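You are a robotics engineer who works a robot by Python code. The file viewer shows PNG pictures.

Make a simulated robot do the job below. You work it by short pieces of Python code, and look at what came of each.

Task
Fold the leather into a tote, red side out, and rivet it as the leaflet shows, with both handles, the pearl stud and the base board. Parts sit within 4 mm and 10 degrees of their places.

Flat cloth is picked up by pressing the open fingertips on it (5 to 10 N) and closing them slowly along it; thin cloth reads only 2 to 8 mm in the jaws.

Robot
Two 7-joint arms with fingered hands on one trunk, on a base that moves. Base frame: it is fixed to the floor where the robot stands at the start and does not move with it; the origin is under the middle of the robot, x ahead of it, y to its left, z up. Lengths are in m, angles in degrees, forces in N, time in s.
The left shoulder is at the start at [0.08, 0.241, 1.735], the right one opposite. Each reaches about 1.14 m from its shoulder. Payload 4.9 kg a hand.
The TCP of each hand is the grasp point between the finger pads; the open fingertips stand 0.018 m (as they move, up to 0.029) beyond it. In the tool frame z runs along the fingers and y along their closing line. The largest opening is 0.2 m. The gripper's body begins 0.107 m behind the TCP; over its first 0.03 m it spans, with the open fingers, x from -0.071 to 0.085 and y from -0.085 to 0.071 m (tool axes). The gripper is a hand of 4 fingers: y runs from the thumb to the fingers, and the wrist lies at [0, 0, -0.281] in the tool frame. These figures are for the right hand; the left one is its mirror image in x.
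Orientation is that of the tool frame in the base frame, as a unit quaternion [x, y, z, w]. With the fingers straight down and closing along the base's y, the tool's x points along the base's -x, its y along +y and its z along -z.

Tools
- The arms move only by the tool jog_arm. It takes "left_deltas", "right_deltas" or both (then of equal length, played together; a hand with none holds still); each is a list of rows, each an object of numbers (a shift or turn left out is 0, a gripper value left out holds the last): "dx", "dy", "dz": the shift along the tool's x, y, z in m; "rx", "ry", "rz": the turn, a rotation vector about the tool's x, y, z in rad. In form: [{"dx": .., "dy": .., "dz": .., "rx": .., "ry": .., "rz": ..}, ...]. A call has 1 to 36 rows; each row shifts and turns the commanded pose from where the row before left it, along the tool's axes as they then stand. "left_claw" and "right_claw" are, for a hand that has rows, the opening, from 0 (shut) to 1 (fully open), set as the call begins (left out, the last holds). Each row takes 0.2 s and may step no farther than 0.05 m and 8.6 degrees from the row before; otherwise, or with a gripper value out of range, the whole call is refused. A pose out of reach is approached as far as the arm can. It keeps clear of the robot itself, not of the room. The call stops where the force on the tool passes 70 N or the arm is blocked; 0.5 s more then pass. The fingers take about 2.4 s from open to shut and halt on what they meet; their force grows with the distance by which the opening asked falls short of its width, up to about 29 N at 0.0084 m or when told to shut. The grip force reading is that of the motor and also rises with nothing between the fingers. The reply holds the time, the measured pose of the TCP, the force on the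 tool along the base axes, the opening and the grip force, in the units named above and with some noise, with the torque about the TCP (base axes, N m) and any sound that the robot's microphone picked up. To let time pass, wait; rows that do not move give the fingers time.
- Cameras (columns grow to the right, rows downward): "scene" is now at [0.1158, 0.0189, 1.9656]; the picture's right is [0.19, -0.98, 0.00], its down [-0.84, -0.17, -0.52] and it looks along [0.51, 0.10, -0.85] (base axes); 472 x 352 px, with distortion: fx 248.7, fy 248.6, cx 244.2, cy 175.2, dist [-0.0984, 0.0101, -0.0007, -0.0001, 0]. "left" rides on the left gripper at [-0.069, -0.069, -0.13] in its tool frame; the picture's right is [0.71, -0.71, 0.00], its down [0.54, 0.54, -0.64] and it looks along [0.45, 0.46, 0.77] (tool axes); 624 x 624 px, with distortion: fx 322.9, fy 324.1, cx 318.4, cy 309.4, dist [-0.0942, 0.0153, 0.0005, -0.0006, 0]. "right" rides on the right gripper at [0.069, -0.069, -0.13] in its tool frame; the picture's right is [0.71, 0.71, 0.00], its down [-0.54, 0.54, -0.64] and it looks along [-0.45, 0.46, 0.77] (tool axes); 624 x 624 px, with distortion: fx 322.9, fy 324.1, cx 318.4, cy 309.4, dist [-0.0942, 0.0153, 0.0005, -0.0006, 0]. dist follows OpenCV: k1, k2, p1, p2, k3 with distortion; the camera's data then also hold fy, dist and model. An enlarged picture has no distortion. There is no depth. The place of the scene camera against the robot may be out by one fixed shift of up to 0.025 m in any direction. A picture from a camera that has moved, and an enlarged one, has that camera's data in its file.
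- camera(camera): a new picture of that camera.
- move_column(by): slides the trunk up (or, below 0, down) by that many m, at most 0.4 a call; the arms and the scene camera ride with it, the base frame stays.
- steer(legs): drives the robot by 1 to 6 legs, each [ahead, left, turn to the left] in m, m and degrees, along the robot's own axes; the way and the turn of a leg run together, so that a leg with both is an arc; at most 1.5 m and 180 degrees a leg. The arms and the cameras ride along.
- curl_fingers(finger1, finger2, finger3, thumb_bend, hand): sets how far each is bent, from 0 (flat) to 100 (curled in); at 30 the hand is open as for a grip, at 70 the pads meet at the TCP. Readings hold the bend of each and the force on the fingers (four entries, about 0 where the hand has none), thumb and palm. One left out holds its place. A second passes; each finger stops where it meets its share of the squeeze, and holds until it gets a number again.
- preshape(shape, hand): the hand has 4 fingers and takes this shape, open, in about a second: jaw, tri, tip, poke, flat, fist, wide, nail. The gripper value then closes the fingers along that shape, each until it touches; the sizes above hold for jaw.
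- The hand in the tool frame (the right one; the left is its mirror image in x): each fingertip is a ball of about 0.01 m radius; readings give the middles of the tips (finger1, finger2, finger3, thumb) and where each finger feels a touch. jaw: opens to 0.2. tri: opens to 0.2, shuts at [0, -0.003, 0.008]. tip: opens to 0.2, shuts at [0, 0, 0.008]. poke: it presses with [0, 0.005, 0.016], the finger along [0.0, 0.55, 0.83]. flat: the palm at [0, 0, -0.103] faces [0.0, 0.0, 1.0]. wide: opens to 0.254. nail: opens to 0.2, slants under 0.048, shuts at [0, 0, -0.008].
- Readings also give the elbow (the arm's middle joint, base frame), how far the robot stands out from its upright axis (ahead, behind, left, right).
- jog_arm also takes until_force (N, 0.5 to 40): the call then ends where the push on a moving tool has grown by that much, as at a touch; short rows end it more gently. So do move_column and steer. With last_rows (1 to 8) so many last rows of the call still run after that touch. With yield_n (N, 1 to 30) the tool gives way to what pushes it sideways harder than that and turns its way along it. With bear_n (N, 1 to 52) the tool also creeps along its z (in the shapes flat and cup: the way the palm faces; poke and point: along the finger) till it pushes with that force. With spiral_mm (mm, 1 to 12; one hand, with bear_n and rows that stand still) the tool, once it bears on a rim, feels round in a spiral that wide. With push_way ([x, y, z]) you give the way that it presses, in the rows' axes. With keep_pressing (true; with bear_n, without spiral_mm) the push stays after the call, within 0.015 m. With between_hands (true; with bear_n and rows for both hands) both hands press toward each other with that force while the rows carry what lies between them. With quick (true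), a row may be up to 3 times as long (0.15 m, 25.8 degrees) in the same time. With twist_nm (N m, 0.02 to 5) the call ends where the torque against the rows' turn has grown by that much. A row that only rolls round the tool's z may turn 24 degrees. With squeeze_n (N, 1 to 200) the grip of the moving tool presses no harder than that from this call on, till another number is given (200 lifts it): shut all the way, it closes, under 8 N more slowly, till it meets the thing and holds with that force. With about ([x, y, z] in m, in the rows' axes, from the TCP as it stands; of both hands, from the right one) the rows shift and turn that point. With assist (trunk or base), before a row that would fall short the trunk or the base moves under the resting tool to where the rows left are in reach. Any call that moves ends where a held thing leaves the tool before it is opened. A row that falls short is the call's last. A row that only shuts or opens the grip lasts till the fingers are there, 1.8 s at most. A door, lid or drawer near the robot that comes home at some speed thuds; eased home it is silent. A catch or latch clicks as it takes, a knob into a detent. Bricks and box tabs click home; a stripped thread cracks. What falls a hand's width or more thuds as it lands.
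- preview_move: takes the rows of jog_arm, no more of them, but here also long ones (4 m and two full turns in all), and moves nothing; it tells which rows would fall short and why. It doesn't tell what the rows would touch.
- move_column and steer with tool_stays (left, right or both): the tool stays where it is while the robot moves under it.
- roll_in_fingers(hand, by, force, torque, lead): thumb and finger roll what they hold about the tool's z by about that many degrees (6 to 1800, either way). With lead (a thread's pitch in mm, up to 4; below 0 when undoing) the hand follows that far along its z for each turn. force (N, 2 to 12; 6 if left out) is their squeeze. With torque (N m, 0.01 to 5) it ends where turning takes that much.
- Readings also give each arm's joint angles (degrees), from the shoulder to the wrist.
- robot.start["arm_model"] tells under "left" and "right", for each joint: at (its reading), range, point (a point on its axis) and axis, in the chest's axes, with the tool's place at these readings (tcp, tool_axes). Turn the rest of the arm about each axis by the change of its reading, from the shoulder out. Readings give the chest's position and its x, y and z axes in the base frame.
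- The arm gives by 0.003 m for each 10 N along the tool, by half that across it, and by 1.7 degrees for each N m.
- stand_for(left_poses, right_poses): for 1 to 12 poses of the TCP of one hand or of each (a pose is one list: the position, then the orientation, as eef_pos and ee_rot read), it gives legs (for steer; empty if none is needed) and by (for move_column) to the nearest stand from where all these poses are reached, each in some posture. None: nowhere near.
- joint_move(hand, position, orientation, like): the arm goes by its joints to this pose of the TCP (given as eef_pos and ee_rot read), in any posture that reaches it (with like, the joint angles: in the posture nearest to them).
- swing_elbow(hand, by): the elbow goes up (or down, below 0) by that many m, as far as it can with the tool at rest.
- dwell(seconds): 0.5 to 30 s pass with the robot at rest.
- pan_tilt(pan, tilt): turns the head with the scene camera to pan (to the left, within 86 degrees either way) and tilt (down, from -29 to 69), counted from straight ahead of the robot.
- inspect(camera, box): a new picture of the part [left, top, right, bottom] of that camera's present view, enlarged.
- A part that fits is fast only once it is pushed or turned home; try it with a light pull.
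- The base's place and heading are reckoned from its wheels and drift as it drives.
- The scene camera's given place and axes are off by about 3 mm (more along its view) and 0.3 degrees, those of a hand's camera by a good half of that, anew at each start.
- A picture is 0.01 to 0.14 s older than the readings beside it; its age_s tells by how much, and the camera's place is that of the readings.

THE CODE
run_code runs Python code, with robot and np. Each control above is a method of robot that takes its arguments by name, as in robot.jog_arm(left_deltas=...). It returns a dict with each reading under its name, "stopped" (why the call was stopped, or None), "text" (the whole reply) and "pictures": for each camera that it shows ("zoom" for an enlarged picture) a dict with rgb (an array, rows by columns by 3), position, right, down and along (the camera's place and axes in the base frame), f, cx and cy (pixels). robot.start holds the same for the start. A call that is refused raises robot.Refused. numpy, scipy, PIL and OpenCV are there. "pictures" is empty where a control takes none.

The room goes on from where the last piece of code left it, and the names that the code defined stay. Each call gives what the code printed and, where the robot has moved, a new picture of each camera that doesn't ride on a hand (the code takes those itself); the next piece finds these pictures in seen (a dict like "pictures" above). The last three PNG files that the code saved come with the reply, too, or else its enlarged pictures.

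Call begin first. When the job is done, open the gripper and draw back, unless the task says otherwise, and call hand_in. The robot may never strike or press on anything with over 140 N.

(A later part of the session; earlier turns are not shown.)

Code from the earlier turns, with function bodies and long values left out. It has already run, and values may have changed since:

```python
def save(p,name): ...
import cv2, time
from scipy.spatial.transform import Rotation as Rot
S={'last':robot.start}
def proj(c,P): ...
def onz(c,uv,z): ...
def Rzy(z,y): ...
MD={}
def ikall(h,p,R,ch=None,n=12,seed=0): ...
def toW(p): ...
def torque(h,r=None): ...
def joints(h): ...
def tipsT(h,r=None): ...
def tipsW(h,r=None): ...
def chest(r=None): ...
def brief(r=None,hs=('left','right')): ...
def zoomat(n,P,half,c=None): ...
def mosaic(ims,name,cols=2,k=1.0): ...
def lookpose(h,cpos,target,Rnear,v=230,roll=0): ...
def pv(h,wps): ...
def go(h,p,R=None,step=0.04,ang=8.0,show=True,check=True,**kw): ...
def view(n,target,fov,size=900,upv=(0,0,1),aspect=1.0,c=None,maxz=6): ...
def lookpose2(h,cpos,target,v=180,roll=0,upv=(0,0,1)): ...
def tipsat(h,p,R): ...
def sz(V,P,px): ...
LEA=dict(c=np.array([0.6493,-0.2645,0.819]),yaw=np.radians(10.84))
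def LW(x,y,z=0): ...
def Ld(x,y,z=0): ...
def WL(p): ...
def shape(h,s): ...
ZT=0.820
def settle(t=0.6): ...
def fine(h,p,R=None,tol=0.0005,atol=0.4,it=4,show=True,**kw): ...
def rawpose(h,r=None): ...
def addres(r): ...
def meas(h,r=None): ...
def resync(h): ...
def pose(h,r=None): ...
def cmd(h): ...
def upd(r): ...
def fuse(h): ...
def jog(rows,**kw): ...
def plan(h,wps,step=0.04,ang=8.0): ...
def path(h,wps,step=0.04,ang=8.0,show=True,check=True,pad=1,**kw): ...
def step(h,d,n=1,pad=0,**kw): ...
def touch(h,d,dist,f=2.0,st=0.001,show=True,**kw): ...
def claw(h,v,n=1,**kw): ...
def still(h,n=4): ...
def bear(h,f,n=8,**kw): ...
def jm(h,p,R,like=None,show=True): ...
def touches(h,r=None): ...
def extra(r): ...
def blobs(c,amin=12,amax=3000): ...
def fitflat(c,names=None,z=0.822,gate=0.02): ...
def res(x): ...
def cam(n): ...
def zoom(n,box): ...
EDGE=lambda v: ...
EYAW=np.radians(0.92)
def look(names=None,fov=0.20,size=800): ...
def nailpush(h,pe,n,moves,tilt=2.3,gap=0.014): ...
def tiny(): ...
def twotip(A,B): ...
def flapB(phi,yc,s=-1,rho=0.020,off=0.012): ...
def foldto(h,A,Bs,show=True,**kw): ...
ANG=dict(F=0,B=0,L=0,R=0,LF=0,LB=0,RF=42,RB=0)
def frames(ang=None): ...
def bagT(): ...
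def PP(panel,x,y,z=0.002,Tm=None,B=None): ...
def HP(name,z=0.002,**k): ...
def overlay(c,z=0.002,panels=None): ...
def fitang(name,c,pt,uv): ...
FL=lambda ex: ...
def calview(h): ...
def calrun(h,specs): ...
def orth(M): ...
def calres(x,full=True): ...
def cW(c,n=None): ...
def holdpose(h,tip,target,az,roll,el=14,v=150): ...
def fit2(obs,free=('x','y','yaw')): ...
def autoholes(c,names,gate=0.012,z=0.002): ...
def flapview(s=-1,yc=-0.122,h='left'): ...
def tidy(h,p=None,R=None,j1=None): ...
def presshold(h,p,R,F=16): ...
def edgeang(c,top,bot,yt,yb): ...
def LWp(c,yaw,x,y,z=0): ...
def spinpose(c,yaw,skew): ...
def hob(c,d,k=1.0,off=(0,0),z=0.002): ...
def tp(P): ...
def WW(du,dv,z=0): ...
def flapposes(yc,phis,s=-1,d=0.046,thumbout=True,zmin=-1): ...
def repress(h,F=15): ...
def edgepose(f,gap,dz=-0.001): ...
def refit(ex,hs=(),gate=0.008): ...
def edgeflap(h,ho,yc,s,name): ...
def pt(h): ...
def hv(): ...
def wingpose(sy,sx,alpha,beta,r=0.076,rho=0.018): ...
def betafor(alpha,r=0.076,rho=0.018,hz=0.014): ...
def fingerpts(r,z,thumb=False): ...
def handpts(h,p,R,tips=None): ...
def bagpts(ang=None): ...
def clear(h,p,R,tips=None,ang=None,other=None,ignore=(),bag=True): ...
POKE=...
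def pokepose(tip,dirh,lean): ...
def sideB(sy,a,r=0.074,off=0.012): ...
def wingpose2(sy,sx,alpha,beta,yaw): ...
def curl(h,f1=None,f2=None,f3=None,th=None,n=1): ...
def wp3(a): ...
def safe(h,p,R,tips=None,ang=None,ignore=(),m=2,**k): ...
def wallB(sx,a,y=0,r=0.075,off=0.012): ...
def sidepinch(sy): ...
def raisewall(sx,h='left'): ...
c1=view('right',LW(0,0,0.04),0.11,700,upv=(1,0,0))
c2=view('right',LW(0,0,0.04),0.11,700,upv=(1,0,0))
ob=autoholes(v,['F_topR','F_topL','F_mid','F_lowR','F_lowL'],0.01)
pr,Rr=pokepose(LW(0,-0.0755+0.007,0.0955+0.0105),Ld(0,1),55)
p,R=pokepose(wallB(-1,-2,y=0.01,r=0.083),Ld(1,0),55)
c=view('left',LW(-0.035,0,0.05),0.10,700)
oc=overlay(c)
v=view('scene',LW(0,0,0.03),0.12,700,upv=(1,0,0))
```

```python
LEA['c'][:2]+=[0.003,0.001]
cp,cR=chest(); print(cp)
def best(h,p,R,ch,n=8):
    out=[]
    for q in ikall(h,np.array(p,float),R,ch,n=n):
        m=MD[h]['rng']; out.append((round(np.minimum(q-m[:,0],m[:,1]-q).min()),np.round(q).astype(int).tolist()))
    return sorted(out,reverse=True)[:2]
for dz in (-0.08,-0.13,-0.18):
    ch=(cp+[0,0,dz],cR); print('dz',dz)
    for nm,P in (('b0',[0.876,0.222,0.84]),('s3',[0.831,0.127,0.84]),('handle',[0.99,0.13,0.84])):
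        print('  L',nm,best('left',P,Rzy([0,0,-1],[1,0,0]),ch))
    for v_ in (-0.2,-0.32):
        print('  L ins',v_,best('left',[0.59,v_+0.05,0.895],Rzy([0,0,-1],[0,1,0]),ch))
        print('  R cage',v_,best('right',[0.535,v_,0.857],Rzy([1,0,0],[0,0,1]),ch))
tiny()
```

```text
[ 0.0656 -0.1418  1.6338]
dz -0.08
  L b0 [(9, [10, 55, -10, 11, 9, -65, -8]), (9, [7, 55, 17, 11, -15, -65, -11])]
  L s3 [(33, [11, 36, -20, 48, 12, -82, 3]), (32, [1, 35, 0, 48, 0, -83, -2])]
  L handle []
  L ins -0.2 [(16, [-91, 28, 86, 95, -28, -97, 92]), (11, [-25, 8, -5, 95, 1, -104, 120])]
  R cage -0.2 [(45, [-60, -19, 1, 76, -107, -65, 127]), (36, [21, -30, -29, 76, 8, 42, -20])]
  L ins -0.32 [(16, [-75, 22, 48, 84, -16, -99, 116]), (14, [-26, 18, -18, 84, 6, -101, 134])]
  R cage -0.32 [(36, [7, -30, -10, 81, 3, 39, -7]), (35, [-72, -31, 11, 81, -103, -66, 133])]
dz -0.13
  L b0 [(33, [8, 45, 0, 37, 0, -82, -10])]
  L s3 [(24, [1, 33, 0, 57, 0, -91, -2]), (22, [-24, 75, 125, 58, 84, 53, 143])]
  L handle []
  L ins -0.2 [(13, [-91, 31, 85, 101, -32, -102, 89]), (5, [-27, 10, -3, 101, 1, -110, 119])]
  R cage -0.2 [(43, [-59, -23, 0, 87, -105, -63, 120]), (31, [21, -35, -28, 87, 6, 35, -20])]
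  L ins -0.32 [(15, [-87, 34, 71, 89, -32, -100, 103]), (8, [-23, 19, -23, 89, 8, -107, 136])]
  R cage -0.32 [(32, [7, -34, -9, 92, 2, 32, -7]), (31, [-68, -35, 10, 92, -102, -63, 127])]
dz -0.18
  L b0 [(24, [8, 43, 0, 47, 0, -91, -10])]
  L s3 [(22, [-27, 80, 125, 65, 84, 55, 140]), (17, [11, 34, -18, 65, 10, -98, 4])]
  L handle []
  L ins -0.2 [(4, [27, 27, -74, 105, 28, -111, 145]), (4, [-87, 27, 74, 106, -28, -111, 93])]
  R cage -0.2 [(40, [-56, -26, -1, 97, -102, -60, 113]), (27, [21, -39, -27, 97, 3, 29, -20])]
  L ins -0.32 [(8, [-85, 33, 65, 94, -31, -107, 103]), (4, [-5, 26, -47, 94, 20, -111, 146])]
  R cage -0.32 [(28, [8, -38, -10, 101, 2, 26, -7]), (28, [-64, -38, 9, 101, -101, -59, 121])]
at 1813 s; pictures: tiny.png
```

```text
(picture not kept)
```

```python
r=upd(robot.move_column(by=-0.09,tool_stays='both')); settle(); resync('left'); resync('right'); print(chest()[0])
shape('right','tip'); claw('right',1.0,6); shape('left','jaw')
pl,Rl=lookpose2('left',LW(-0.16,0.30,0.16),LW(0,0,0.05),v=200); print(tipsat('left',pl,Rl)); 
tidy('left',pl,Rl)
R=Rzy([0,0,-1],Ld(1,0)); p=LW(0,0,0.078+0.008)
tidy('right',p+[0,0,0.06],R)
c=view('right',LW(0,0,0.05),0.11,800,upv=(1,0,0)); c2=view('left',LW(0,0,0.05),0.11,800); ANG.update(L=86,R=85)
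mosaic([overlay(c),overlay(c2)],'a.png')
```

```text
[ 0.0644 -0.1422  1.5476]
[[ 0.4322 -0.103   0.9097]
 [ 0.4768 -0.1849  1.0238]
 [ 0.6057 -0.1148  1.0226]
 [ 0.5624 -0.0291  0.9078]]
t=1823.7 stopped=None
 left: p=[ 0.5146 -0.1039  0.9725] z=[ 0.37  -0.676 -0.638] y=[-0.408 -0.735  0.542] F=[ 0.4 -0.5 -0.3] w=0.1987 gf=0.0 ff=[0.0, 0.1, 0.1, 0.0, 0.0, 0.0] j=[-11, -24, 5, 124, 44, -71, -104]
t=1834.7 stopped=None
 right: p=[ 0.5999 -0.2578  0.9669] z=[ 0.001 -0.002 -1.   ] y=[1.    0.011 0.001] F=[ 1.1  0.3 -0.6] w=0.199 gf=0.0 ff=[0.0, 0.0, 0.0, 0.1, 0.1, 0.0] j=[-84, 33, 94, 111, -34, -106, -21]
at 1835 s; pictures: scene, a.png
```

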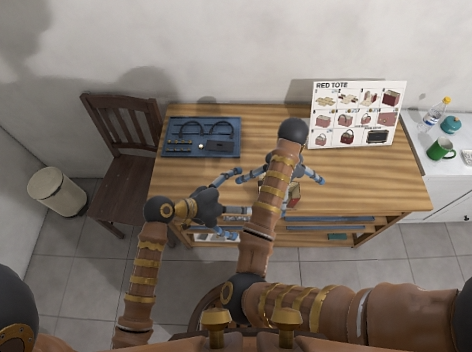

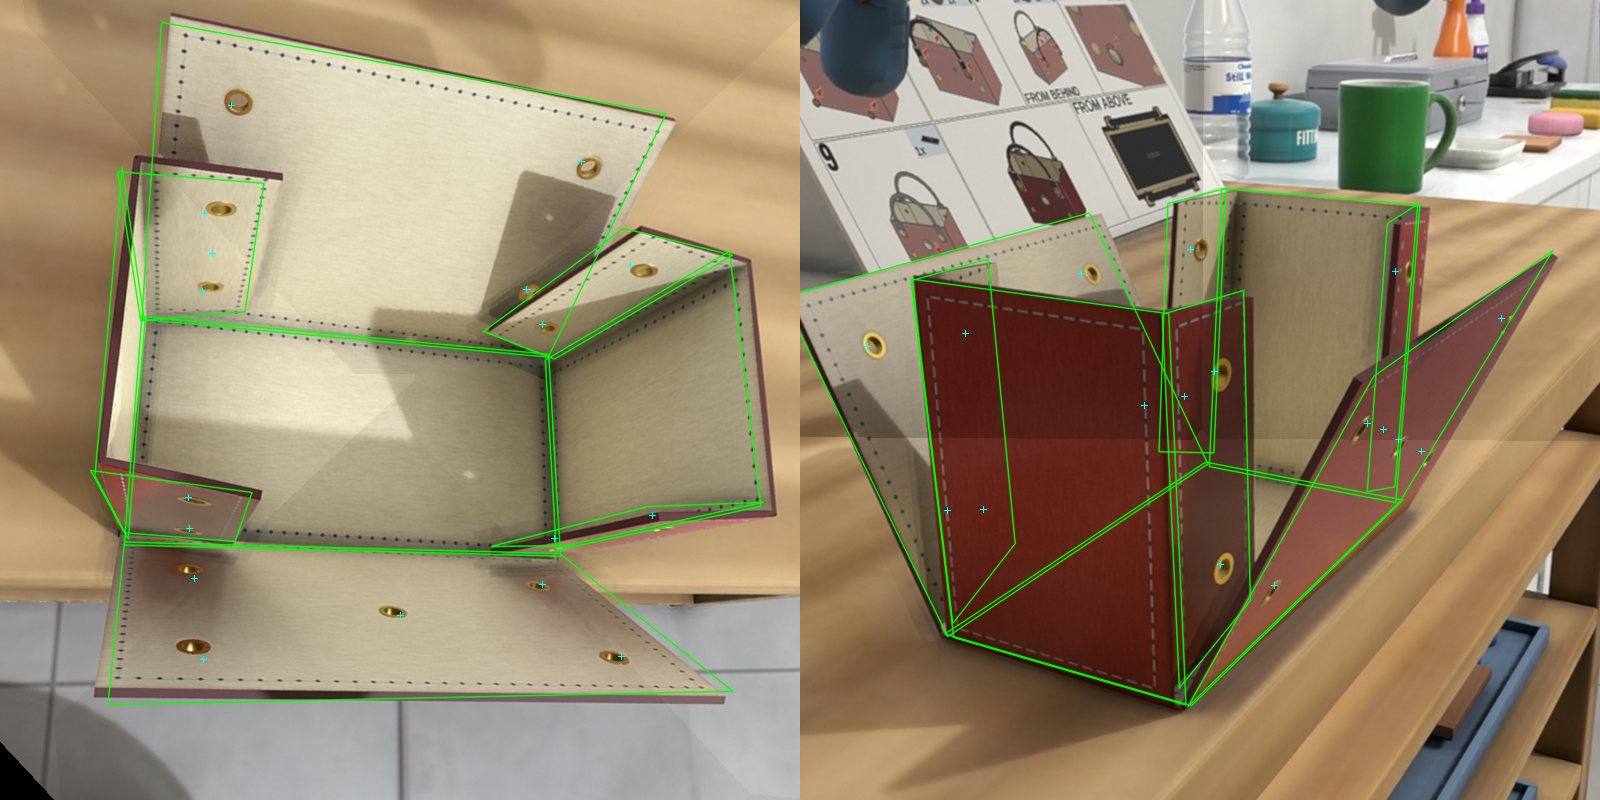

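```python
ob=hob(c,{'B_topL':(238,102),'B_topR':(590,167),'LB_top':(221,209),'LB_low':(210,287),'RB_top':(644,271),'RB_low':(549,328),'F_topL':(193,647),'F_topR':(614,657),'F_mid':(392,612),'F_lowL':(189,569),'F_lowR':(538,586)})
ob+=hob(c2,{'B_topL':(874,345),'B_topR':(1092,273),'RB_top':(1201,250)},off=(800,0))+hob(c2,{'LF_top':(1222,374),'LF_low':(1223,568),'F_lowL':(1272,592),'F_topL':(1360,430)},off=(800,0),z=0)
ob+=[(c,('L',-.0337,.1645,0.001),(105,462)),(c,('L',.0337,.1645,0.001),(137,160)),(c,('R',.0337,-.1645,0.001),(750,262)),(c,('R',-.0337,-.1645,0.001),(772,514))]
fit2(ob,('x','y','z','yaw','F','B','L','R','LB','RB','LF'))
r=upd(robot.move_column(by=0.09)); settle(); resync('left'); resync('right')
tidy('right',LW(0,0,0.20),R)
tiny()
```

```text
c [ 0.6009 -0.2586  0.8195] yaw -1.16 {'F': np.float64(64.4), 'B': np.float64(62.1), 'L': np.float64(88.0), 'R': np.float64(82.5), 'LF': np.float64(81.4), 'LB': np.float64(84.8), 'RF': 86, 'RB': np.float64(83.5)} res mm [0.6 0.8 0.1 0.1 0.3 0.1 0.5 0.2 0.4 0.3 0.2 1.  0.6 0.8 0.4 0.5 0.6 0.1 0.3 0.5 0.8 0.3]
t=1842.6 stopped=None
 right: p=[ 0.6012 -0.2599  1.0193] z=[-0.002 -0.002 -1.   ] y=[ 1.     0.012 -0.002] F=[ 0.3 -0.3 -0.3] w=0.199 gf=0.1 ff=[0.1, 0.1, 0.1, 0.0, 0.0, 0.0] j=[-26, 4, 13, 108, -1, -111, 13]
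at 1843 s; pictures: scene, tiny.png
```

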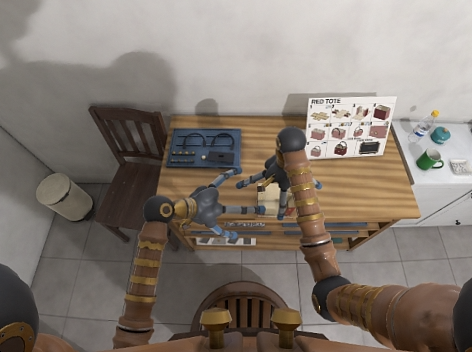

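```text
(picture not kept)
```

```python
LEA['c'][2]=ZT
go('left',pl,Rl,show=False)
R=Rzy([0,0,-1],Ld(1,0)); p=LW(0,0,0.078+0.008); safe('right',p,R)
go('right',p,R,step=0.02,show=False)
r=claw('right',0.0,14,squeeze_n=4); pt('right'); brief(hs=('right',))
ANG.update(F=90,B=90,LF=90,LB=90,RF=90,RB=90)
c=view('right',LW(0,0,0.06),0.10,800,upv=(1,0,0)); c2=view('left',LW(0,0,0.05),0.11,800)
mosaic([overlay(c),overlay(c2)],'a.png')
```

```text
{'bag': (17, 'f2tip', 'B'), 'table': (67, 'f2tip'), 'hand': (29, 'cam', 'f2tip')}
tip [0.0, 57.0, 0.0, 56.0] [[144.5, -0.1, -11.0], [-0.2, 43.7, 8.0], [-142.3, -0.3, -10.4], [-0.5, -45.1, 6.9]] [0.0, 4.0, 0.0, 0.0, 3.3, 0.0] 0.0687
t=1851.7 stopped=None
 right: p=[ 0.6007 -0.2581  0.9061] z=[ 0.002 -0.    -1.   ] y=[ 1.    -0.02   0.002] F=[ 0.3 -0.   0.5] w=0.0687 gf=3.8 ff=[0.0, 4.0, 0.0, 0.0, 3.3, 0.0] j=[-26, 1, 12, 94, 0, -95, 16]
 left_mean force: [-0.05, 0.08, -0.05] | right_mean force: [-0.03, 0.04, 0.12] | right_touch: [-, [-0.0002, 0.0358, 0.0084], -, [0.0004, -0.0379, 0.0082]]
at 1852 s; pictures: scene, a.png
```

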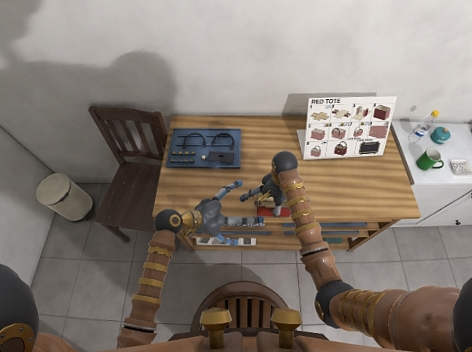

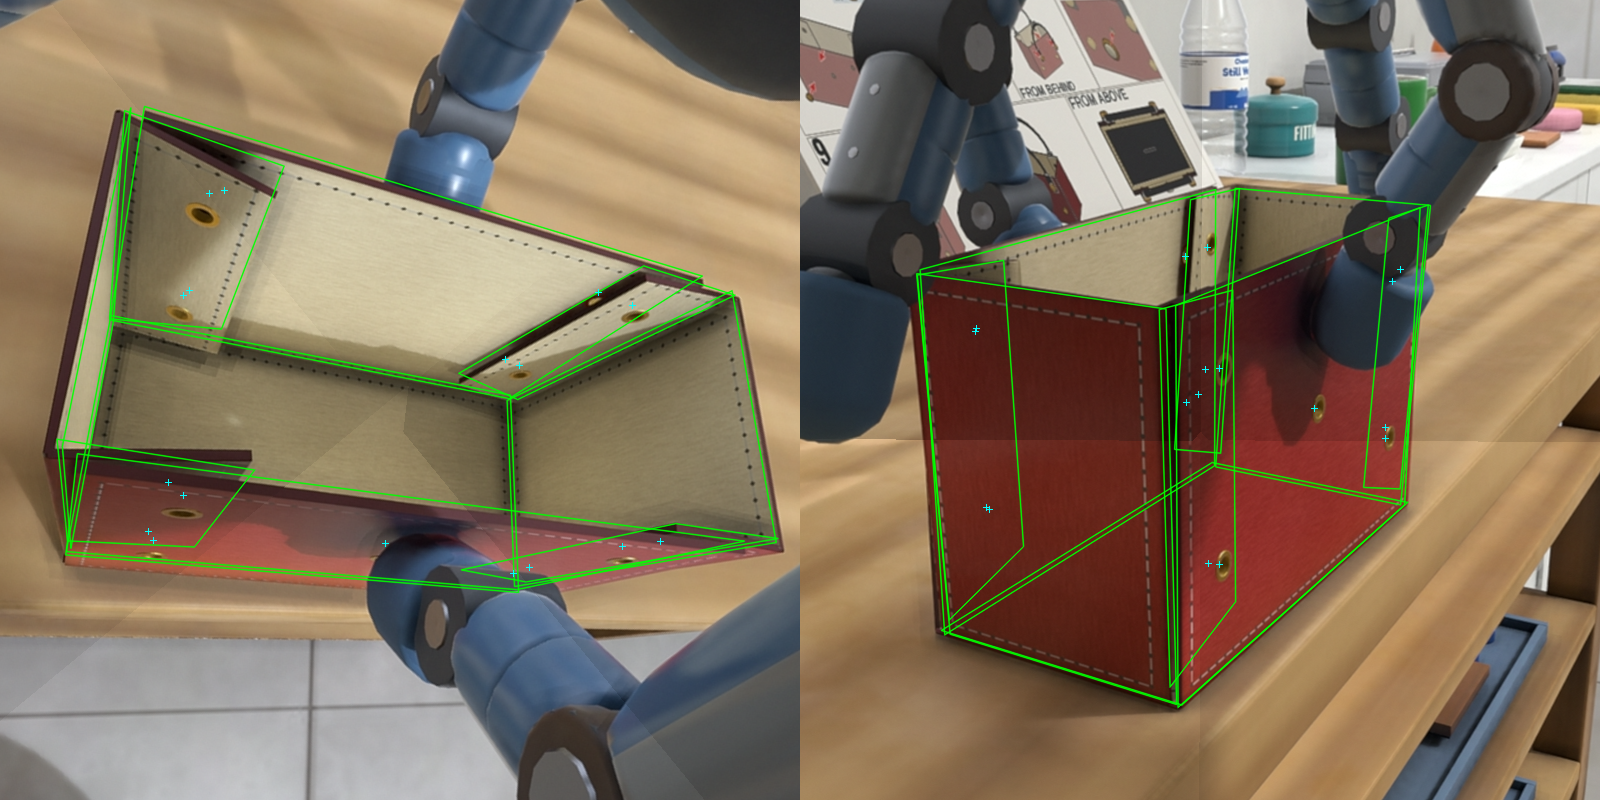

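```python
curl('right',f1=33,f3=33,n=2); pt('right')
for b in (37,39,41):
    curl('right',f1=b,f3=b); pt('right')
ANG.update(L=90,R=90)
c=view('right',LW(0,0,0.06),0.10,800,upv=(1,0,0)); c2=view('left',LW(0,0,0.05),0.11,800)
mosaic([overlay(c),overlay(c2)],'a.png')
```

```text
fingers [25.0, 57.0, 27.0, 56.0] [[117.9, 0.5, 5.0], [-0.2, 43.7, 8.0], [-115.4, 0.1, 5.8], [-0.5, -45.1, 6.9]] [0.0, 3.9, 0.0, 0.0, 4.0, 0.1] 0.1113
fingers [27.0, 57.0, 27.0, 56.0] [[115.4, 0.0, 6.3], [-0.2, 43.7, 8.0], [-115.4, 0.1, 5.8], [-0.5, -45.1, 6.9]] [0.0, 4.0, 0.0, 0.0, 3.9, 0.1] 0.1082
fingers [29.0, 57.0, 28.0, 56.0] [[112.6, -1.0, 7.0], [-0.2, 43.7, 8.0], [-112.4, 0.4, 7.7], [-0.5, -45.1, 6.9]] [0.0, 4.0, 0.0, 0.1, 3.9, 0.0] 0.1056
fingers [32.0, 57.0, 29.0, 56.0] [[106.3, -0.1, 9.1], [-0.2, 43.7, 8.0], [-111.6, 0.4, 8.6], [-0.5, -45.1, 6.9]] [0.1, 4.0, 0.0, 0.0, 3.9, 0.1] 0.0997
at 1857 s; pictures: scene, a.png
```

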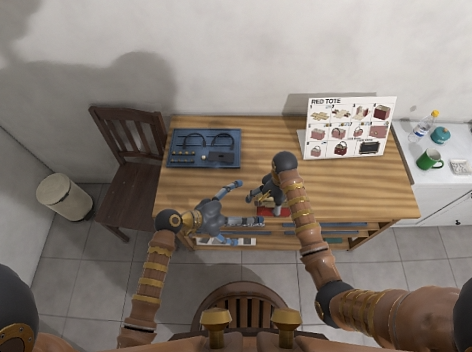

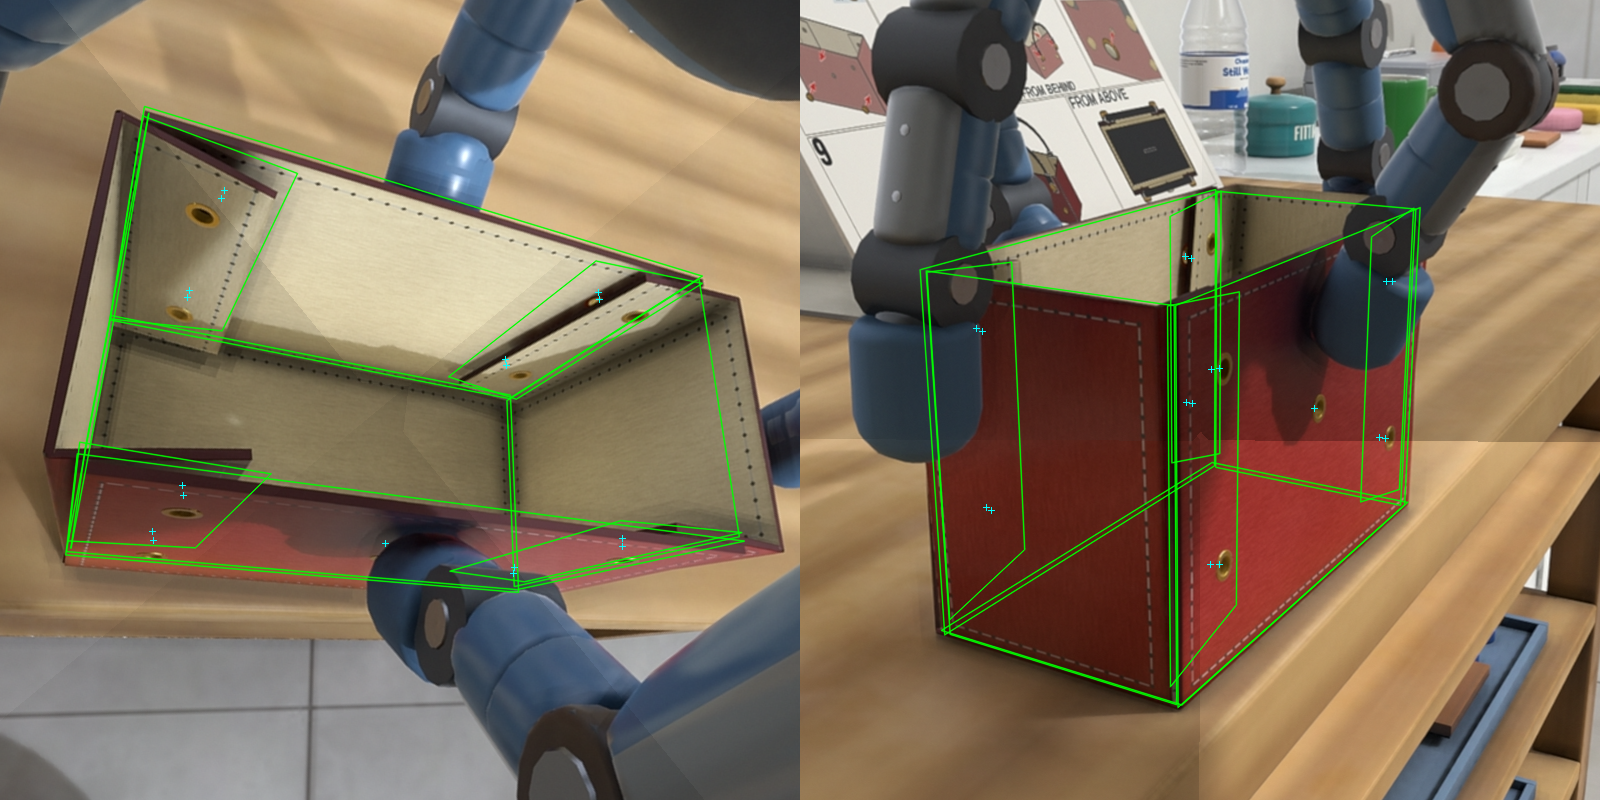

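```python
for i in range(10):
    curl('right',f1=41,f3=41); t=tipsT('right'); print(S['last']['right_bend'],np.round(t[[0,2],0]*1000,1),S['last']['right_finger forces'])
    if i>1 and abs(t[0,0]-prev[0,0])<0.0004 and abs(t[2,0]-prev[2,0])<0.0004: break
    prev=t
c=view('right',LW(0,0,0.06),0.10,800,upv=(1,0,0)); save({'rgb':overlay(c)},'a.png')
```

```text
[34.0, 57.0, 29.0, 56.0] [ 100.7 -111.6] [0.0, 3.9, 0.0, 0.0, 3.7, 0.0]
[36.0, 57.0, 29.0, 56.0] [  93.1 -111.6] [0.0, 3.8, 0.0, 0.1, 3.8, 0.1]
[38.0, 57.0, 29.0, 56.0] [  89.6 -111.6] [0.0, 3.8, 0.0, 0.1, 3.8, 0.1]
[40.0, 57.0, 29.0, 56.0] [  86.5 -111.6] [0.0, 3.9, 0.0, 0.0, 3.8, 0.0]
[40.0, 57.0, 29.0, 56.0] [  85.  -111.6] [0.1, 3.9, 0.0, 0.0, 3.8, 0.0]
[40.0, 57.0, 29.0, 56.0] [  85.  -111.6] [0.0, 3.9, 0.0, 0.1, 3.8, 0.1]
at 1862 s; pictures: scene, a.png
```

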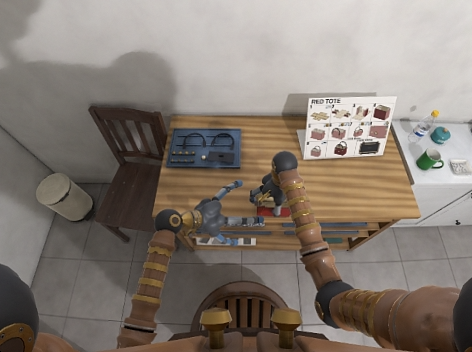

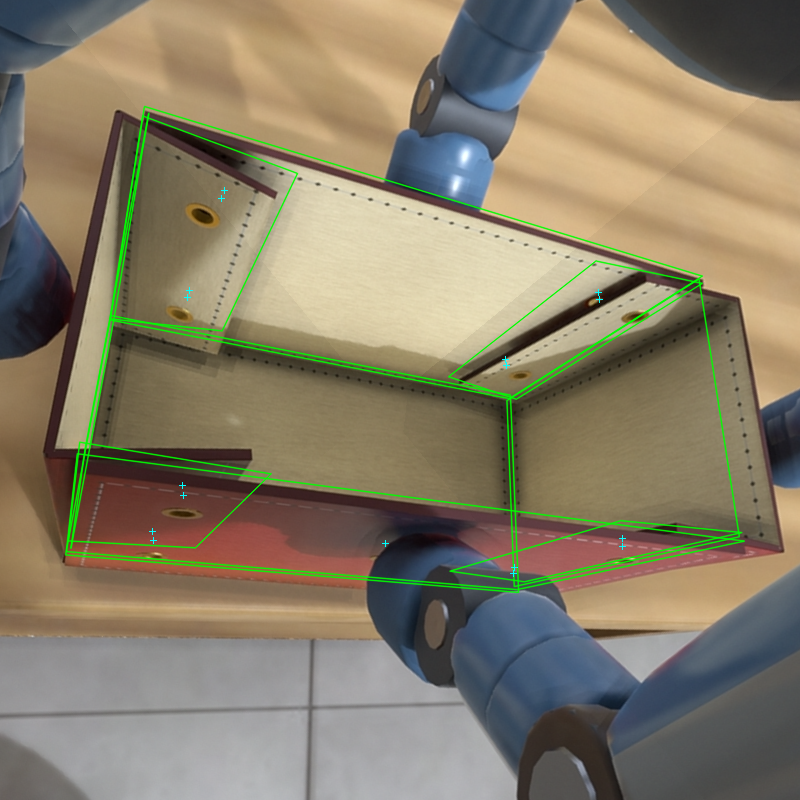

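```python
for i in range(8):
    curl('right',f3=41); t=tipsT('right'); print(S['last']['right_bend'],np.round(t[[0,2],0]*1000,1),S['last']['right_finger forces'],extra(S['last']))
    if i>1 and abs(t[2,0]-prev[2,0])<0.0004: break
    prev=t
tiny()
```

```text
[40.0, 57.0, 29.0, 56.0] [  85.  -111.6] [0.0, 3.9, 0.0, 0.0, 3.8, 0.0] left_mean force: [0.18, -0.16, 0.3] | right_mean force: [-0.1, -0.02, 0.15] | right_touch: [-, [-0.0002, 0.0352, 0.0081], -, [-0.0003, -0.037, 0.0076]]
[40.0, 57.0, 29.0, 56.0] [  85.  -111.6] [0.0, 3.9, 0.0, 0.1, 3.8, 0.0] left_mean force: [0.1, 0.0, 0.03] | right_mean force: [0.27, 0.25, -0.08] | right_touch: [-, [-0.0003, 0.035, 0.0073], -, [-0.0001, -0.0376, 0.0083]]
[40.0, 57.0, 29.0, 56.0] [  85.  -111.6] [0.1, 3.9, 0.0, 0.0, 3.9, 0.0] left_mean force: [-0.04, -0.04, -0.23] | right_mean force: [0.06, 0.31, 0.05] | right_touch: [-, [-0.0002, 0.0349, 0.0084], -, [0.0004, -0.036, 0.0079]]
at 1865 s; pictures: scene, tiny.png
```

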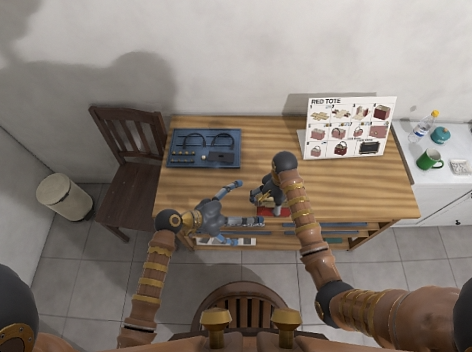

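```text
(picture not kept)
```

```python
claw('right',1.0,10,squeeze_n=200); pt('right')
shape('right','jaw'); claw('right',1.0,5); pt('right')
ANG.update(F=64,B=63,LF=85,LB=85,RF=85,RB=85,L=87,R=83)
R=Rzy([0,0,-1],Ld(1,0)); pc=LW(0,0,0.086+0.008); go('right',pc,R,step=0.005,show=False)
def nudge(sy,amount):
    go('right',pc+Ld(0,-sy*amount),R,step=0.003,pad=4,show=False); settle(1.5); print(S['last']['right_finger forces']); go('right',pc,R,step=0.005,show=False,pad=2)
nudge(-1,0.0285); nudge(1,0.0285)
ANG.update(L=90,R=90)
c=view('right',LW(0,0,0.06),0.11,900,upv=(1,0,0)); save({'rgb':overlay(c)},'a.png')
```

```text
tip [0.0, 30.0, 0.0, 30.0] [[145.4, -0.4, -13.4], [0.0, 109.2, 9.0], [-145.7, 0.5, -13.0], [0.0, -110.1, 7.6]] [0.0, 0.0, 0.0, 0.1, 0.0, 0.1] 0.1997
jaw [30.0, 30.0, 30.0, 30.0] [[109.9, -0.3, 8.0], [0.0, 109.2, 9.0], [-110.7, -0.7, 8.2], [-0.4, -109.2, 7.9]] [0.0, 0.1, 0.0, 0.0, 0.0, 0.0] 0.2
[0.0, 0.0, 0.0, 0.0, 0.1, 0.0]
[0.0, 0.0, 0.0, 0.0, 0.0, 0.1]
at 1884 s; pictures: scene, a.png
```

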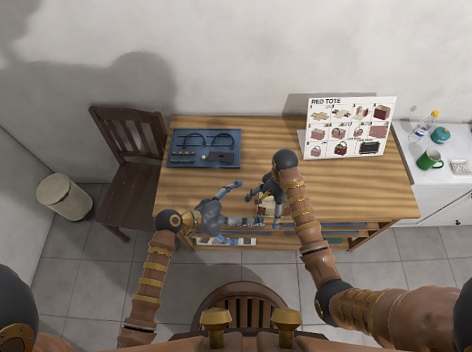

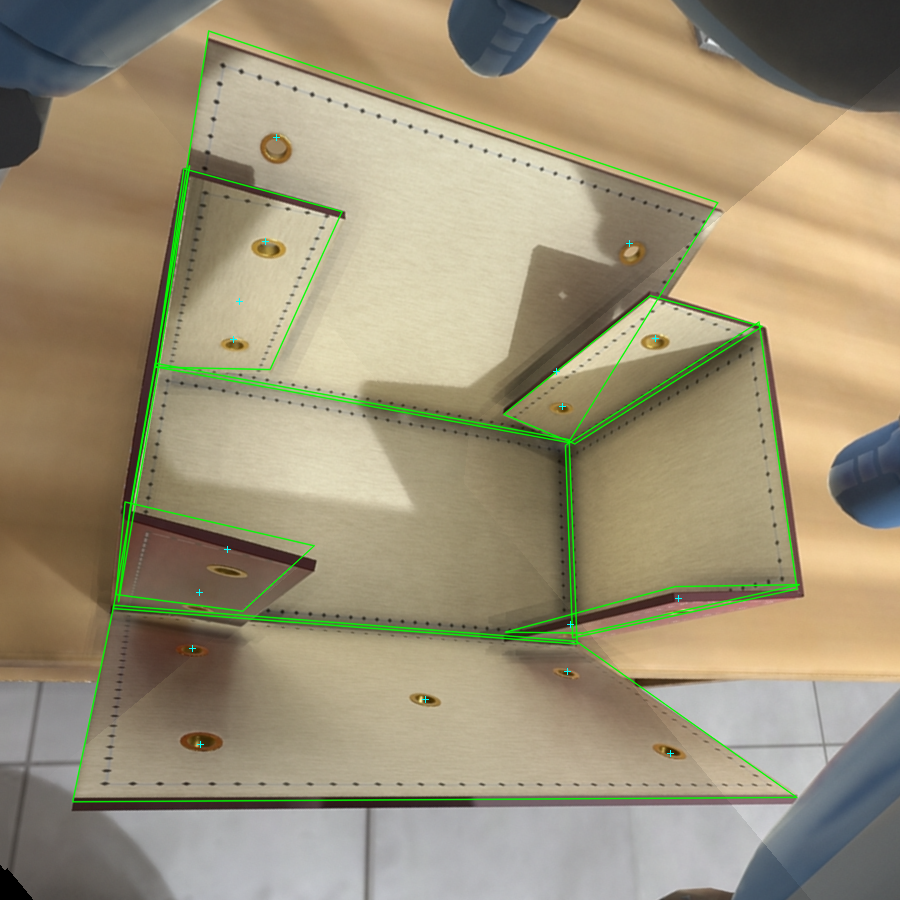

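```python
shape('right','tip'); claw('right',1.0,4)
p=LW(0,0,0.078+0.008); go('right',p,R,step=0.005,show=False)
r=claw('right',0.0,16,squeeze_n=3); pt('right'); brief(hs=('right',))
ANG.update(F=90,B=90,LF=90,LB=90,RF=90,RB=90)
c=view('right',LW(0,0,0.06),0.10,900,upv=(1,0,0)); c2=view('left',LW(-0.036,0,0.05),0.085,900)
mosaic([c,c2],'a.png')
```

```text
tip [12.0, 57.0, 11.0, 56.0] [[136.0, 0.3, -4.4], [-0.1, 42.9, 8.2], [-135.9, 0.0, -5.4], [-0.2, -46.1, 9.4]] [0.0, 3.8, 0.0, 0.0, 3.0, 0.1] 0.0674
t=1892.7 stopped=None
 right: p=[ 0.6009 -0.2586  0.9061] z=[-0.001  0.    -1.   ] y=[ 1.    -0.02  -0.001] F=[1.  0.2 1.4] w=0.0674 gf=2.6 ff=[0.0, 3.8, 0.0, 0.0, 3.0, 0.1] j=[-25, 2, 12, 94, 0, -96, 16]
 left_mean force: [0.08, 0.03, -0.12] | right_mean force: [0.2, 0.11, 0.17] | right_touch: [-, [-0.0004, 0.0345, 0.0093], -, [0.0002, -0.0384, 0.0087]]
at 1893 s; pictures: scene, a.png
```

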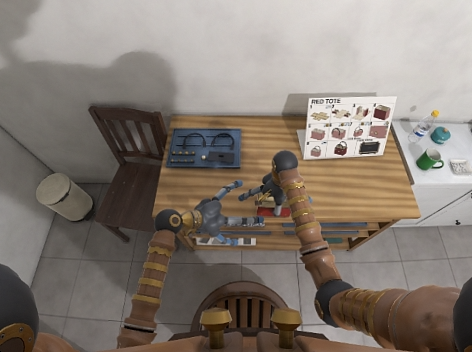

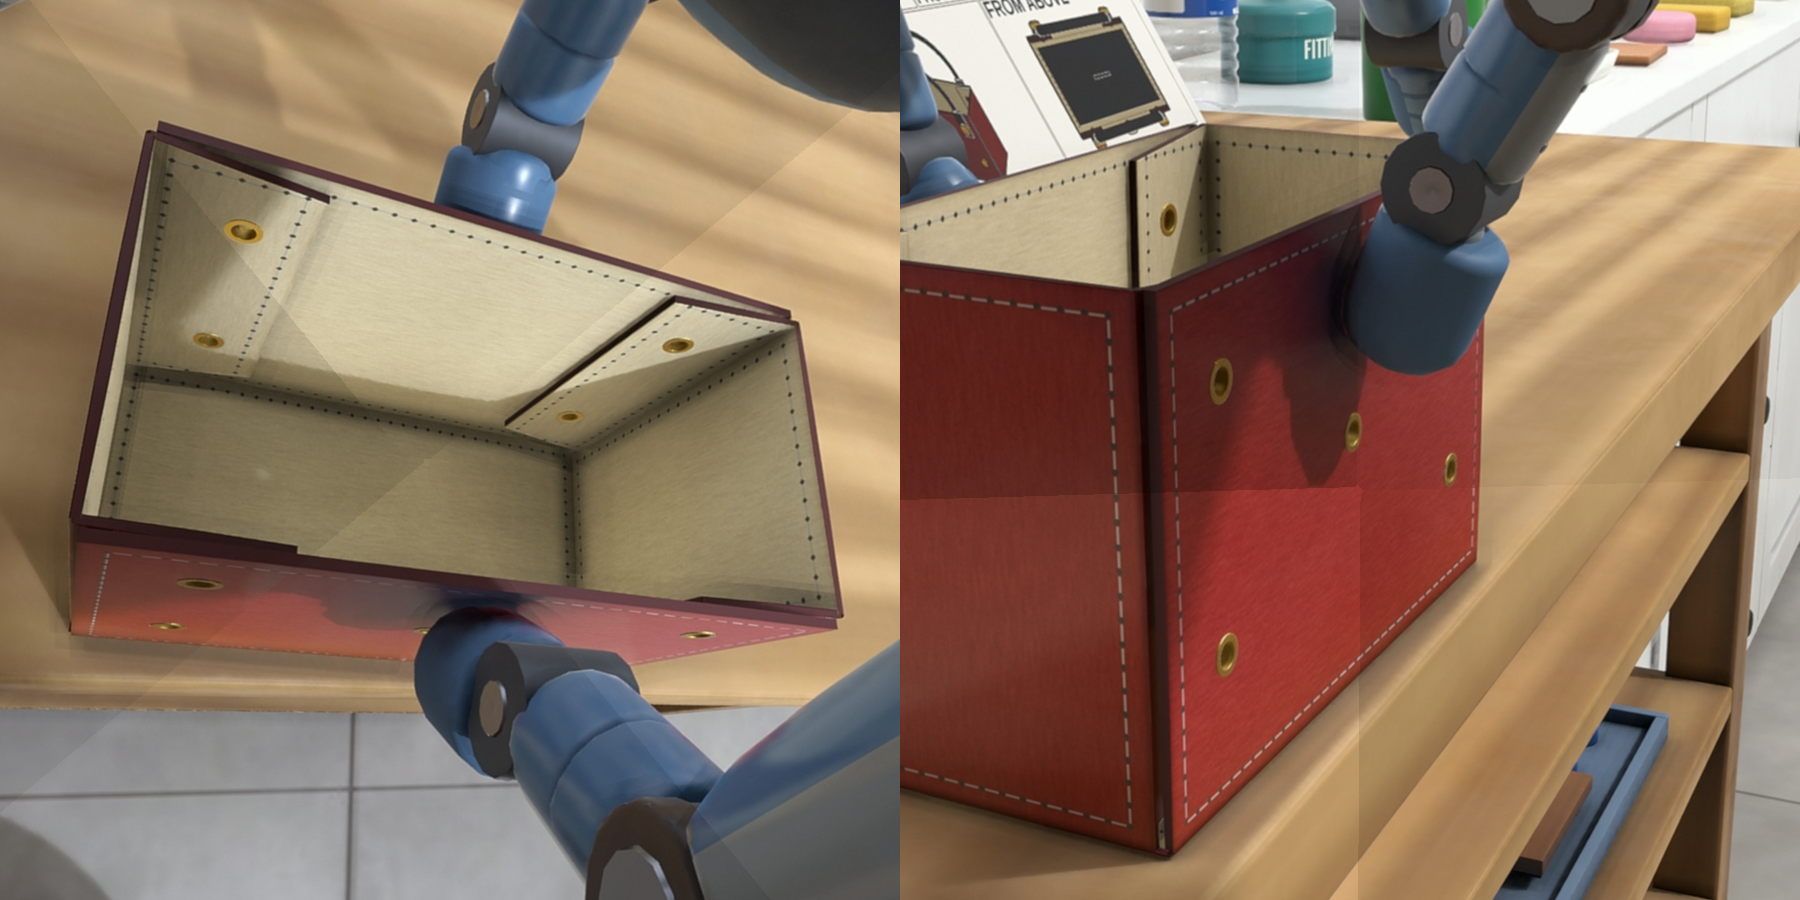

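```python
print(onz(c,[(20,682),(200,682),(380,680),(720,672)],ZT)); print(onz(c2,[(1300-900,790),(1500-900,590),(1690-900,350)],ZT), onz(c2,[(1400-900,740),(1600-900,500)],ZT))
im=overlay(c); im2=overlay(c2)
for I,cc in ((im,c),(im2,c2)):
    uv=proj(cc,np.array([[EDGE(y)+0.0025,y,ZT] for y in (-0.40,-0.12)])); cv2.line(I,tuple(np.round(uv[0]).astype(int).tolist()),tuple(np.round(uv[1]).astype(int).tolist()),(255,0,255),1,cv2.LINE_AA)
mosaic([im,im2],'a.png',k=0.8)
```

```text
[[ 0.5532 -0.1786  0.82  ]
 [ 0.5548 -0.2181  0.82  ]
 [ 0.5571 -0.2647  0.82  ]
 [ 0.5644 -0.3809  0.82  ]]
[[ 0.5571 -0.2177  0.82  ]
 [ 0.5537 -0.3166  0.82  ]
 [ 0.5611 -0.5298  0.82  ]] [[ 0.5478 -0.242   0.82  ]
 [ 0.5491 -0.3815  0.82  ]]
at 1893 s; pictures: a.png
```

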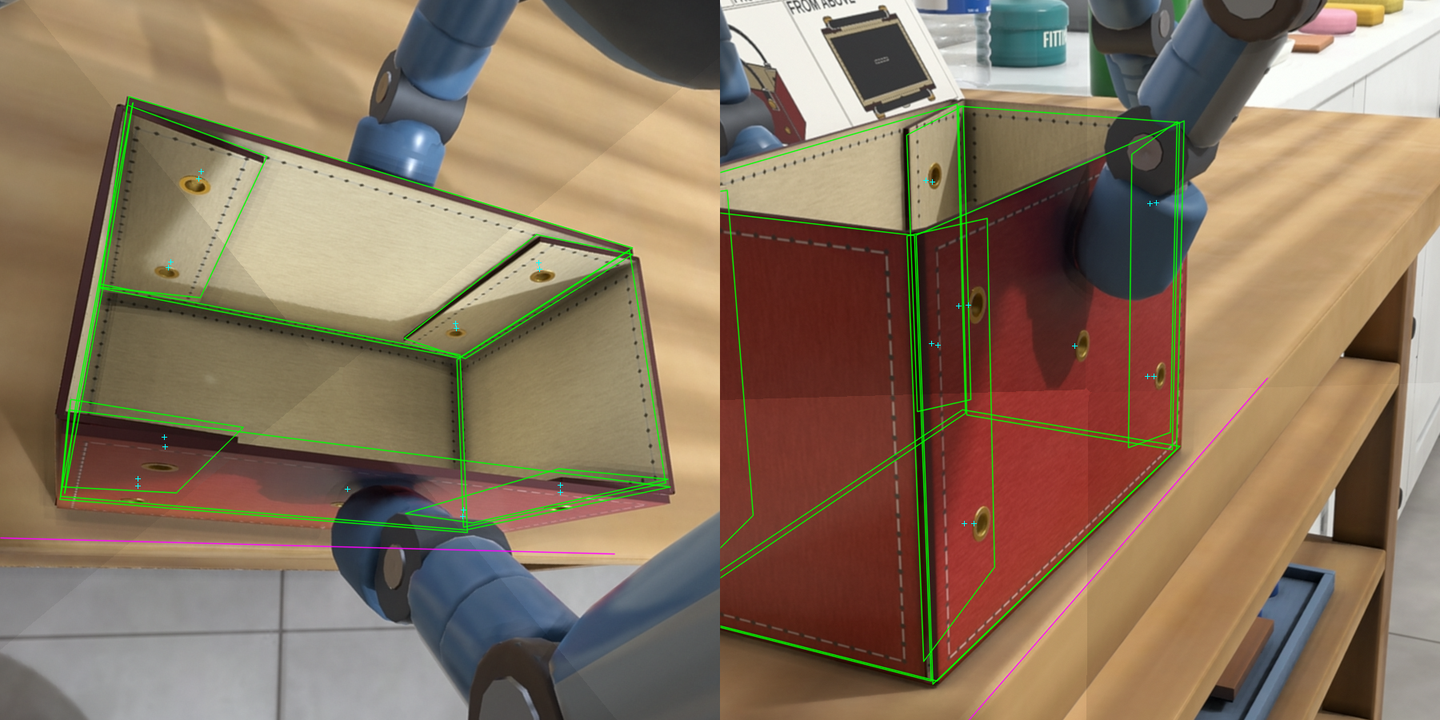

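```python
go('left',cmd('left')[0]+[0.05,0.15,0.06],show=False)
LEA['c']+=Ld(-0.0012,0)
pR,RR=cmd('right'); Bm=bagT(); Tt=np.eye(4); Tt[:3,:3]=RR.as_matrix(); Tt[:3,3]=pR; GRIP=np.linalg.inv(Tt)@Bm; print(GRIP)
def bagfromhand(h='right'):
    p,R=pose(h); Tt=np.eye(4); Tt[:3,:3]=R.as_matrix(); Tt[:3,3]=p; B=Tt@GRIP; LEA['c']=B[:3,3].copy(); LEA['R']=Rot.from_matrix(B[:3,:3])
def LW(x,y,z=0): return (bagT()@np.array([x,y,z,1.]))[:3]
def Ld(x,y,z=0): return bagT()[:3,:3]@np.array([x,y,z],float)
def WL(p): B=bagT(); return B[:3,:3].T@(np.array(p)-B[:3,3])
En=np.array([np.cos(EYAW),np.sin(EYAW),0]); Et=np.array([-np.sin(EYAW),np.cos(EYAW),0]); UP=np.array([0,0,1.])
def EP(du,v,z): return np.array([EDGE(v)+0.0025,v,ZT])+En*du+UP*z
VB=-0.24
Rh=Rzy(En,UP); Rv=Rzy(-UP,En); ph=EP(-0.028,VB,0.0367+0.0015)
wps=[(pR+[0,0,0.04],RR),(EP(0.03,VB,0.135),Rv),(EP(0.0,VB,0.125),Rzy(En-UP,En+UP)),(EP(-0.028,VB,0.10),Rh),(ph+UP*0.012,Rh)]
print(pv('right',wps))
path('right',wps,step=0.01,ang=3,pad=2); pt('right'); bagfromhand()
c=view('right',LW(0,0,0.06),0.10,800); v=view('scene',LW(0,0,0.05),0.11,800,upv=(1,0,0)); mosaic([overlay(c),overlay(v)],'a.png')
```

```text
[[-0.0004  1.     -0.      0.    ]
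 [ 1.      0.0004 -0.0012 -0.001 ]
 [-0.0012 -0.     -1.      0.0861]
 [ 0.      0.      0.      1.    ]]
every row is in reach
right fingertips at the last pose, as now bent (base frame): [[0.525, 0.106, 0.871], [0.587, -0.011, 0.913], [0.63, -0.136, 0.87], [0.588, -0.01, 0.823]]
t=1904.2 stopped=None
 right: p=[ 0.5282 -0.2408  0.8701] z=[ 1.     0.014 -0.001] y=[ 0.001 -0.002  1.   ] F=[-0.2 -0.7 -1. ] w=0.0697 gf=2.9 ff=[0.1, 3.0, 0.0, 0.0, 3.9, 0.0] j=[-34, -17, -8, 61, -130, -60, 146]
 left_mean force: [-0.08, 0.06, -0.24] | right_mean force: [0.26, -0.08, -1.06] | right_touch: [-, [-0.0005, 0.0348, 0.0078], -, [0.0, -0.0386, 0.0079]]
tip [15.0, 57.0, 15.0, 55.0] [[131.6, -0.2, -1.7], [-0.1, 41.3, 7.5], [-131.5, -0.5, -3.4], [-0.1, -46.5, 7.3]] [0.1, 3.0, 0.0, 0.0, 3.9, 0.0] 0.0697
at 1904 s; pictures: scene, a.png
```

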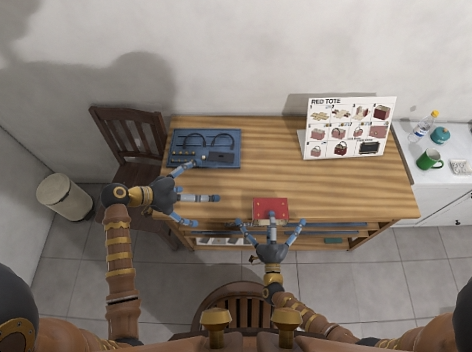

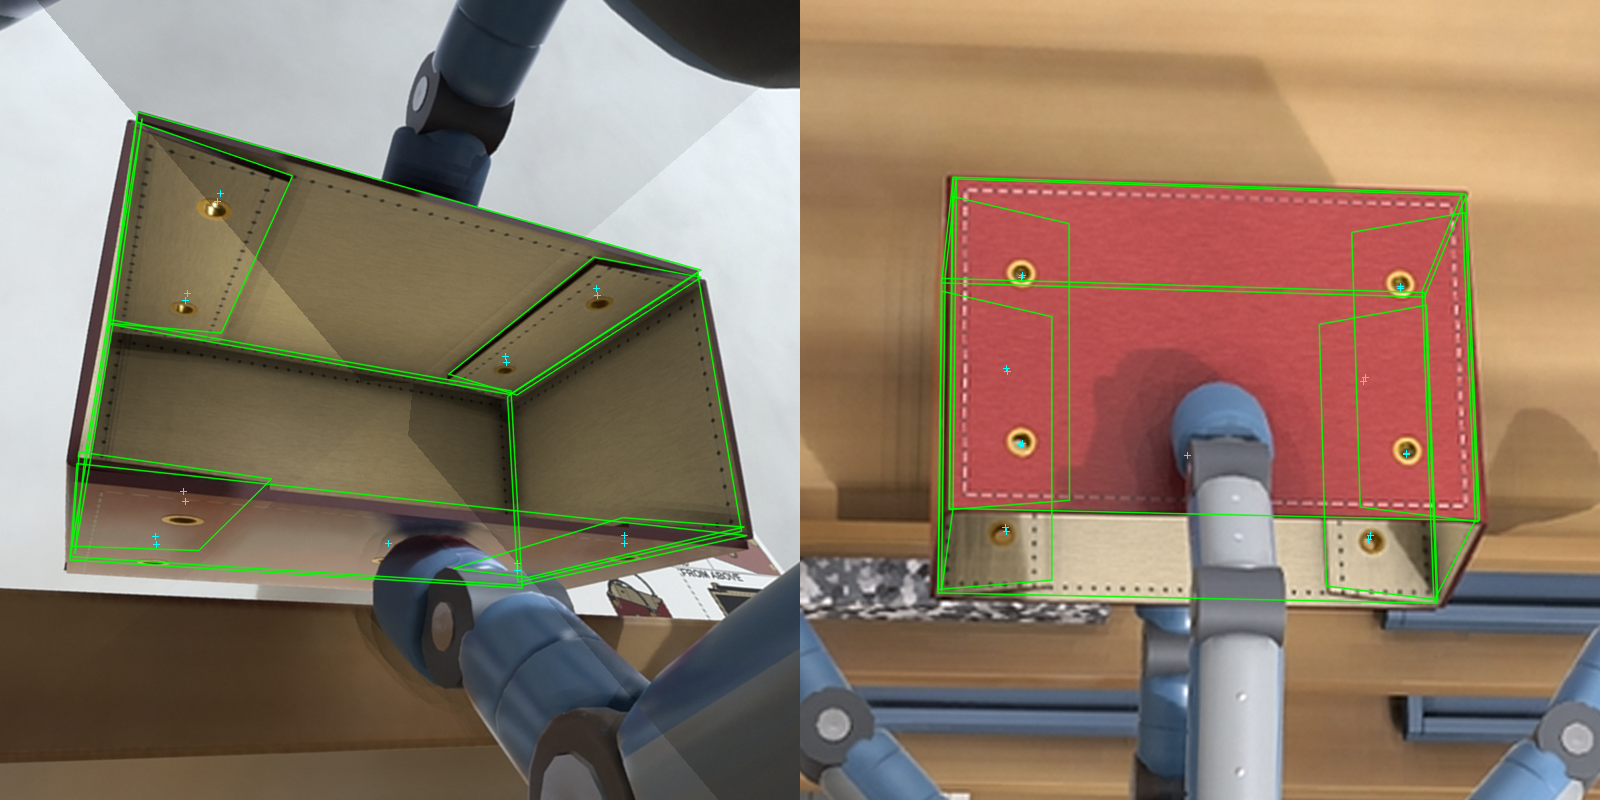

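```python
r=upd(robot.move_column(by=-0.09,tool_stays='both')); settle(); resync('left'); resync('right'); brief()
go('right',ph+UP*0.004,Rh,step=0.003,pad=3,show=False)
def mf(h,t=1.0):
    r=settle(t); return toW(r[h+'_mean force'])
for i in range(8):
    f=mf('right'); print(np.round(cmd('right')[0][2]-ZT,4),f,S['last']['right_finger forces'])
    if f[2]>0.8: break
    step('right',[0,0,-0.0008],1,2)
bagfromhand(); pt('right'); tiny()
```

```text
t=1906.9 stopped=None
 left: p=[0.5656 0.0461 1.0322] z=[ 0.368 -0.678 -0.637] y=[-0.405 -0.733  0.546] F=[-0.8 -0.4  0. ] w=0.1989 gf=0.1 ff=[0.0, 0.0, 0.0, 0.0, 0.0, 0.0] j=[-7, -13, 24, 123, 54, -94, -111]
 right: p=[ 0.5288 -0.2414  0.8703] z=[1.    0.014 0.001] y=[-0.001 -0.001  1.   ] F=[-0.1  0.9  0.5] w=0.0697 gf=3.3 ff=[0.1, 3.2, 0.0, 0.0, 3.8, 0.1] j=[-31, -27, -8, 84, -126, -50, 135]
 left_mean force: [0.11, 0.25, -0.02] | right_mean force: [-0.13, 0.47, -0.69] | right_touch: [-, [0.0005, 0.035, 0.008], -, [0.0003, -0.04, 0.0074]]
0.0423 [ 0.2873  0.0627 -0.78  ] [0.0, 3.0, 0.0, 0.1, 3.7, 0.0]
0.0412 [-0.0315  0.361  -0.7   ] [0.0, 3.2, 0.0, 0.0, 3.7, 0.0]
0.0403 [ 0.2934 -0.1789 -0.69  ] [0.0, 3.1, 0.0, 0.0, 3.8, 0.0]
0.0395 [-0.0946  0.0076 -0.22  ] [0.1, 3.5, 0.0, 0.0, 3.6, 0.0]
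0.0387 [ 0.1067 -0.4907  0.39  ] [0.0, 3.8, 0.1, 0.1, 3.4, 0.1]
0.0379 [-0.076  -0.7934  1.25  ] [0.0, 4.1, 0.1, 0.0, 2.7, 0.0]
tip [15.0, 57.0, 15.0, 55.0] [[131.6, -0.2, -1.7], [-0.6, 43.4, 8.5], [-131.5, -0.5, -3.4], [-0.1, -46.5, 7.3]] [0.0, 4.1, 0.1, 0.0, 2.7, 0.0] 0.0696
at 1918 s; pictures: scene, tiny.png
```

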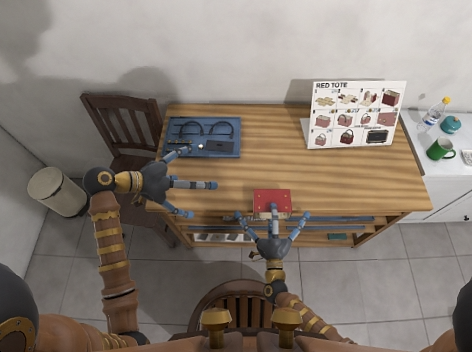

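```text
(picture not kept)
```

```python
import inspect as _i
print(pose('left'),pose('right'))
print(joints('left'),joints('right'))
s=cam('scene'); l=cam('left'); r=cam('right')
mosaic([l['rgb'],r['rgb']],'a.png',2,1)
```

```text
(array([0.5656, 0.0461, 1.0322]), Rotation.from_matrix(array([[ 0.8369, -0.4052,  0.3681],
                            [-0.0569, -0.7331, -0.6778],
                            [ 0.5445,  0.5463, -0.6365]]))) (array([ 0.5276, -0.2395,  0.858 ]), Rotation.from_matrix(array([[-0.0139, -0.004 ,  0.9999],
                            [ 0.9999, -0.0008,  0.0138],
                            [ 0.0008,  1.    ,  0.004 ]])))
[  -6.6  -13.1   23.7  123.1   54.5  -93.7 -110.8] [ -31.6  -25.5   -8.    80.9 -127.   -51.9  136.1]
at 1918 s; pictures: a.png
```

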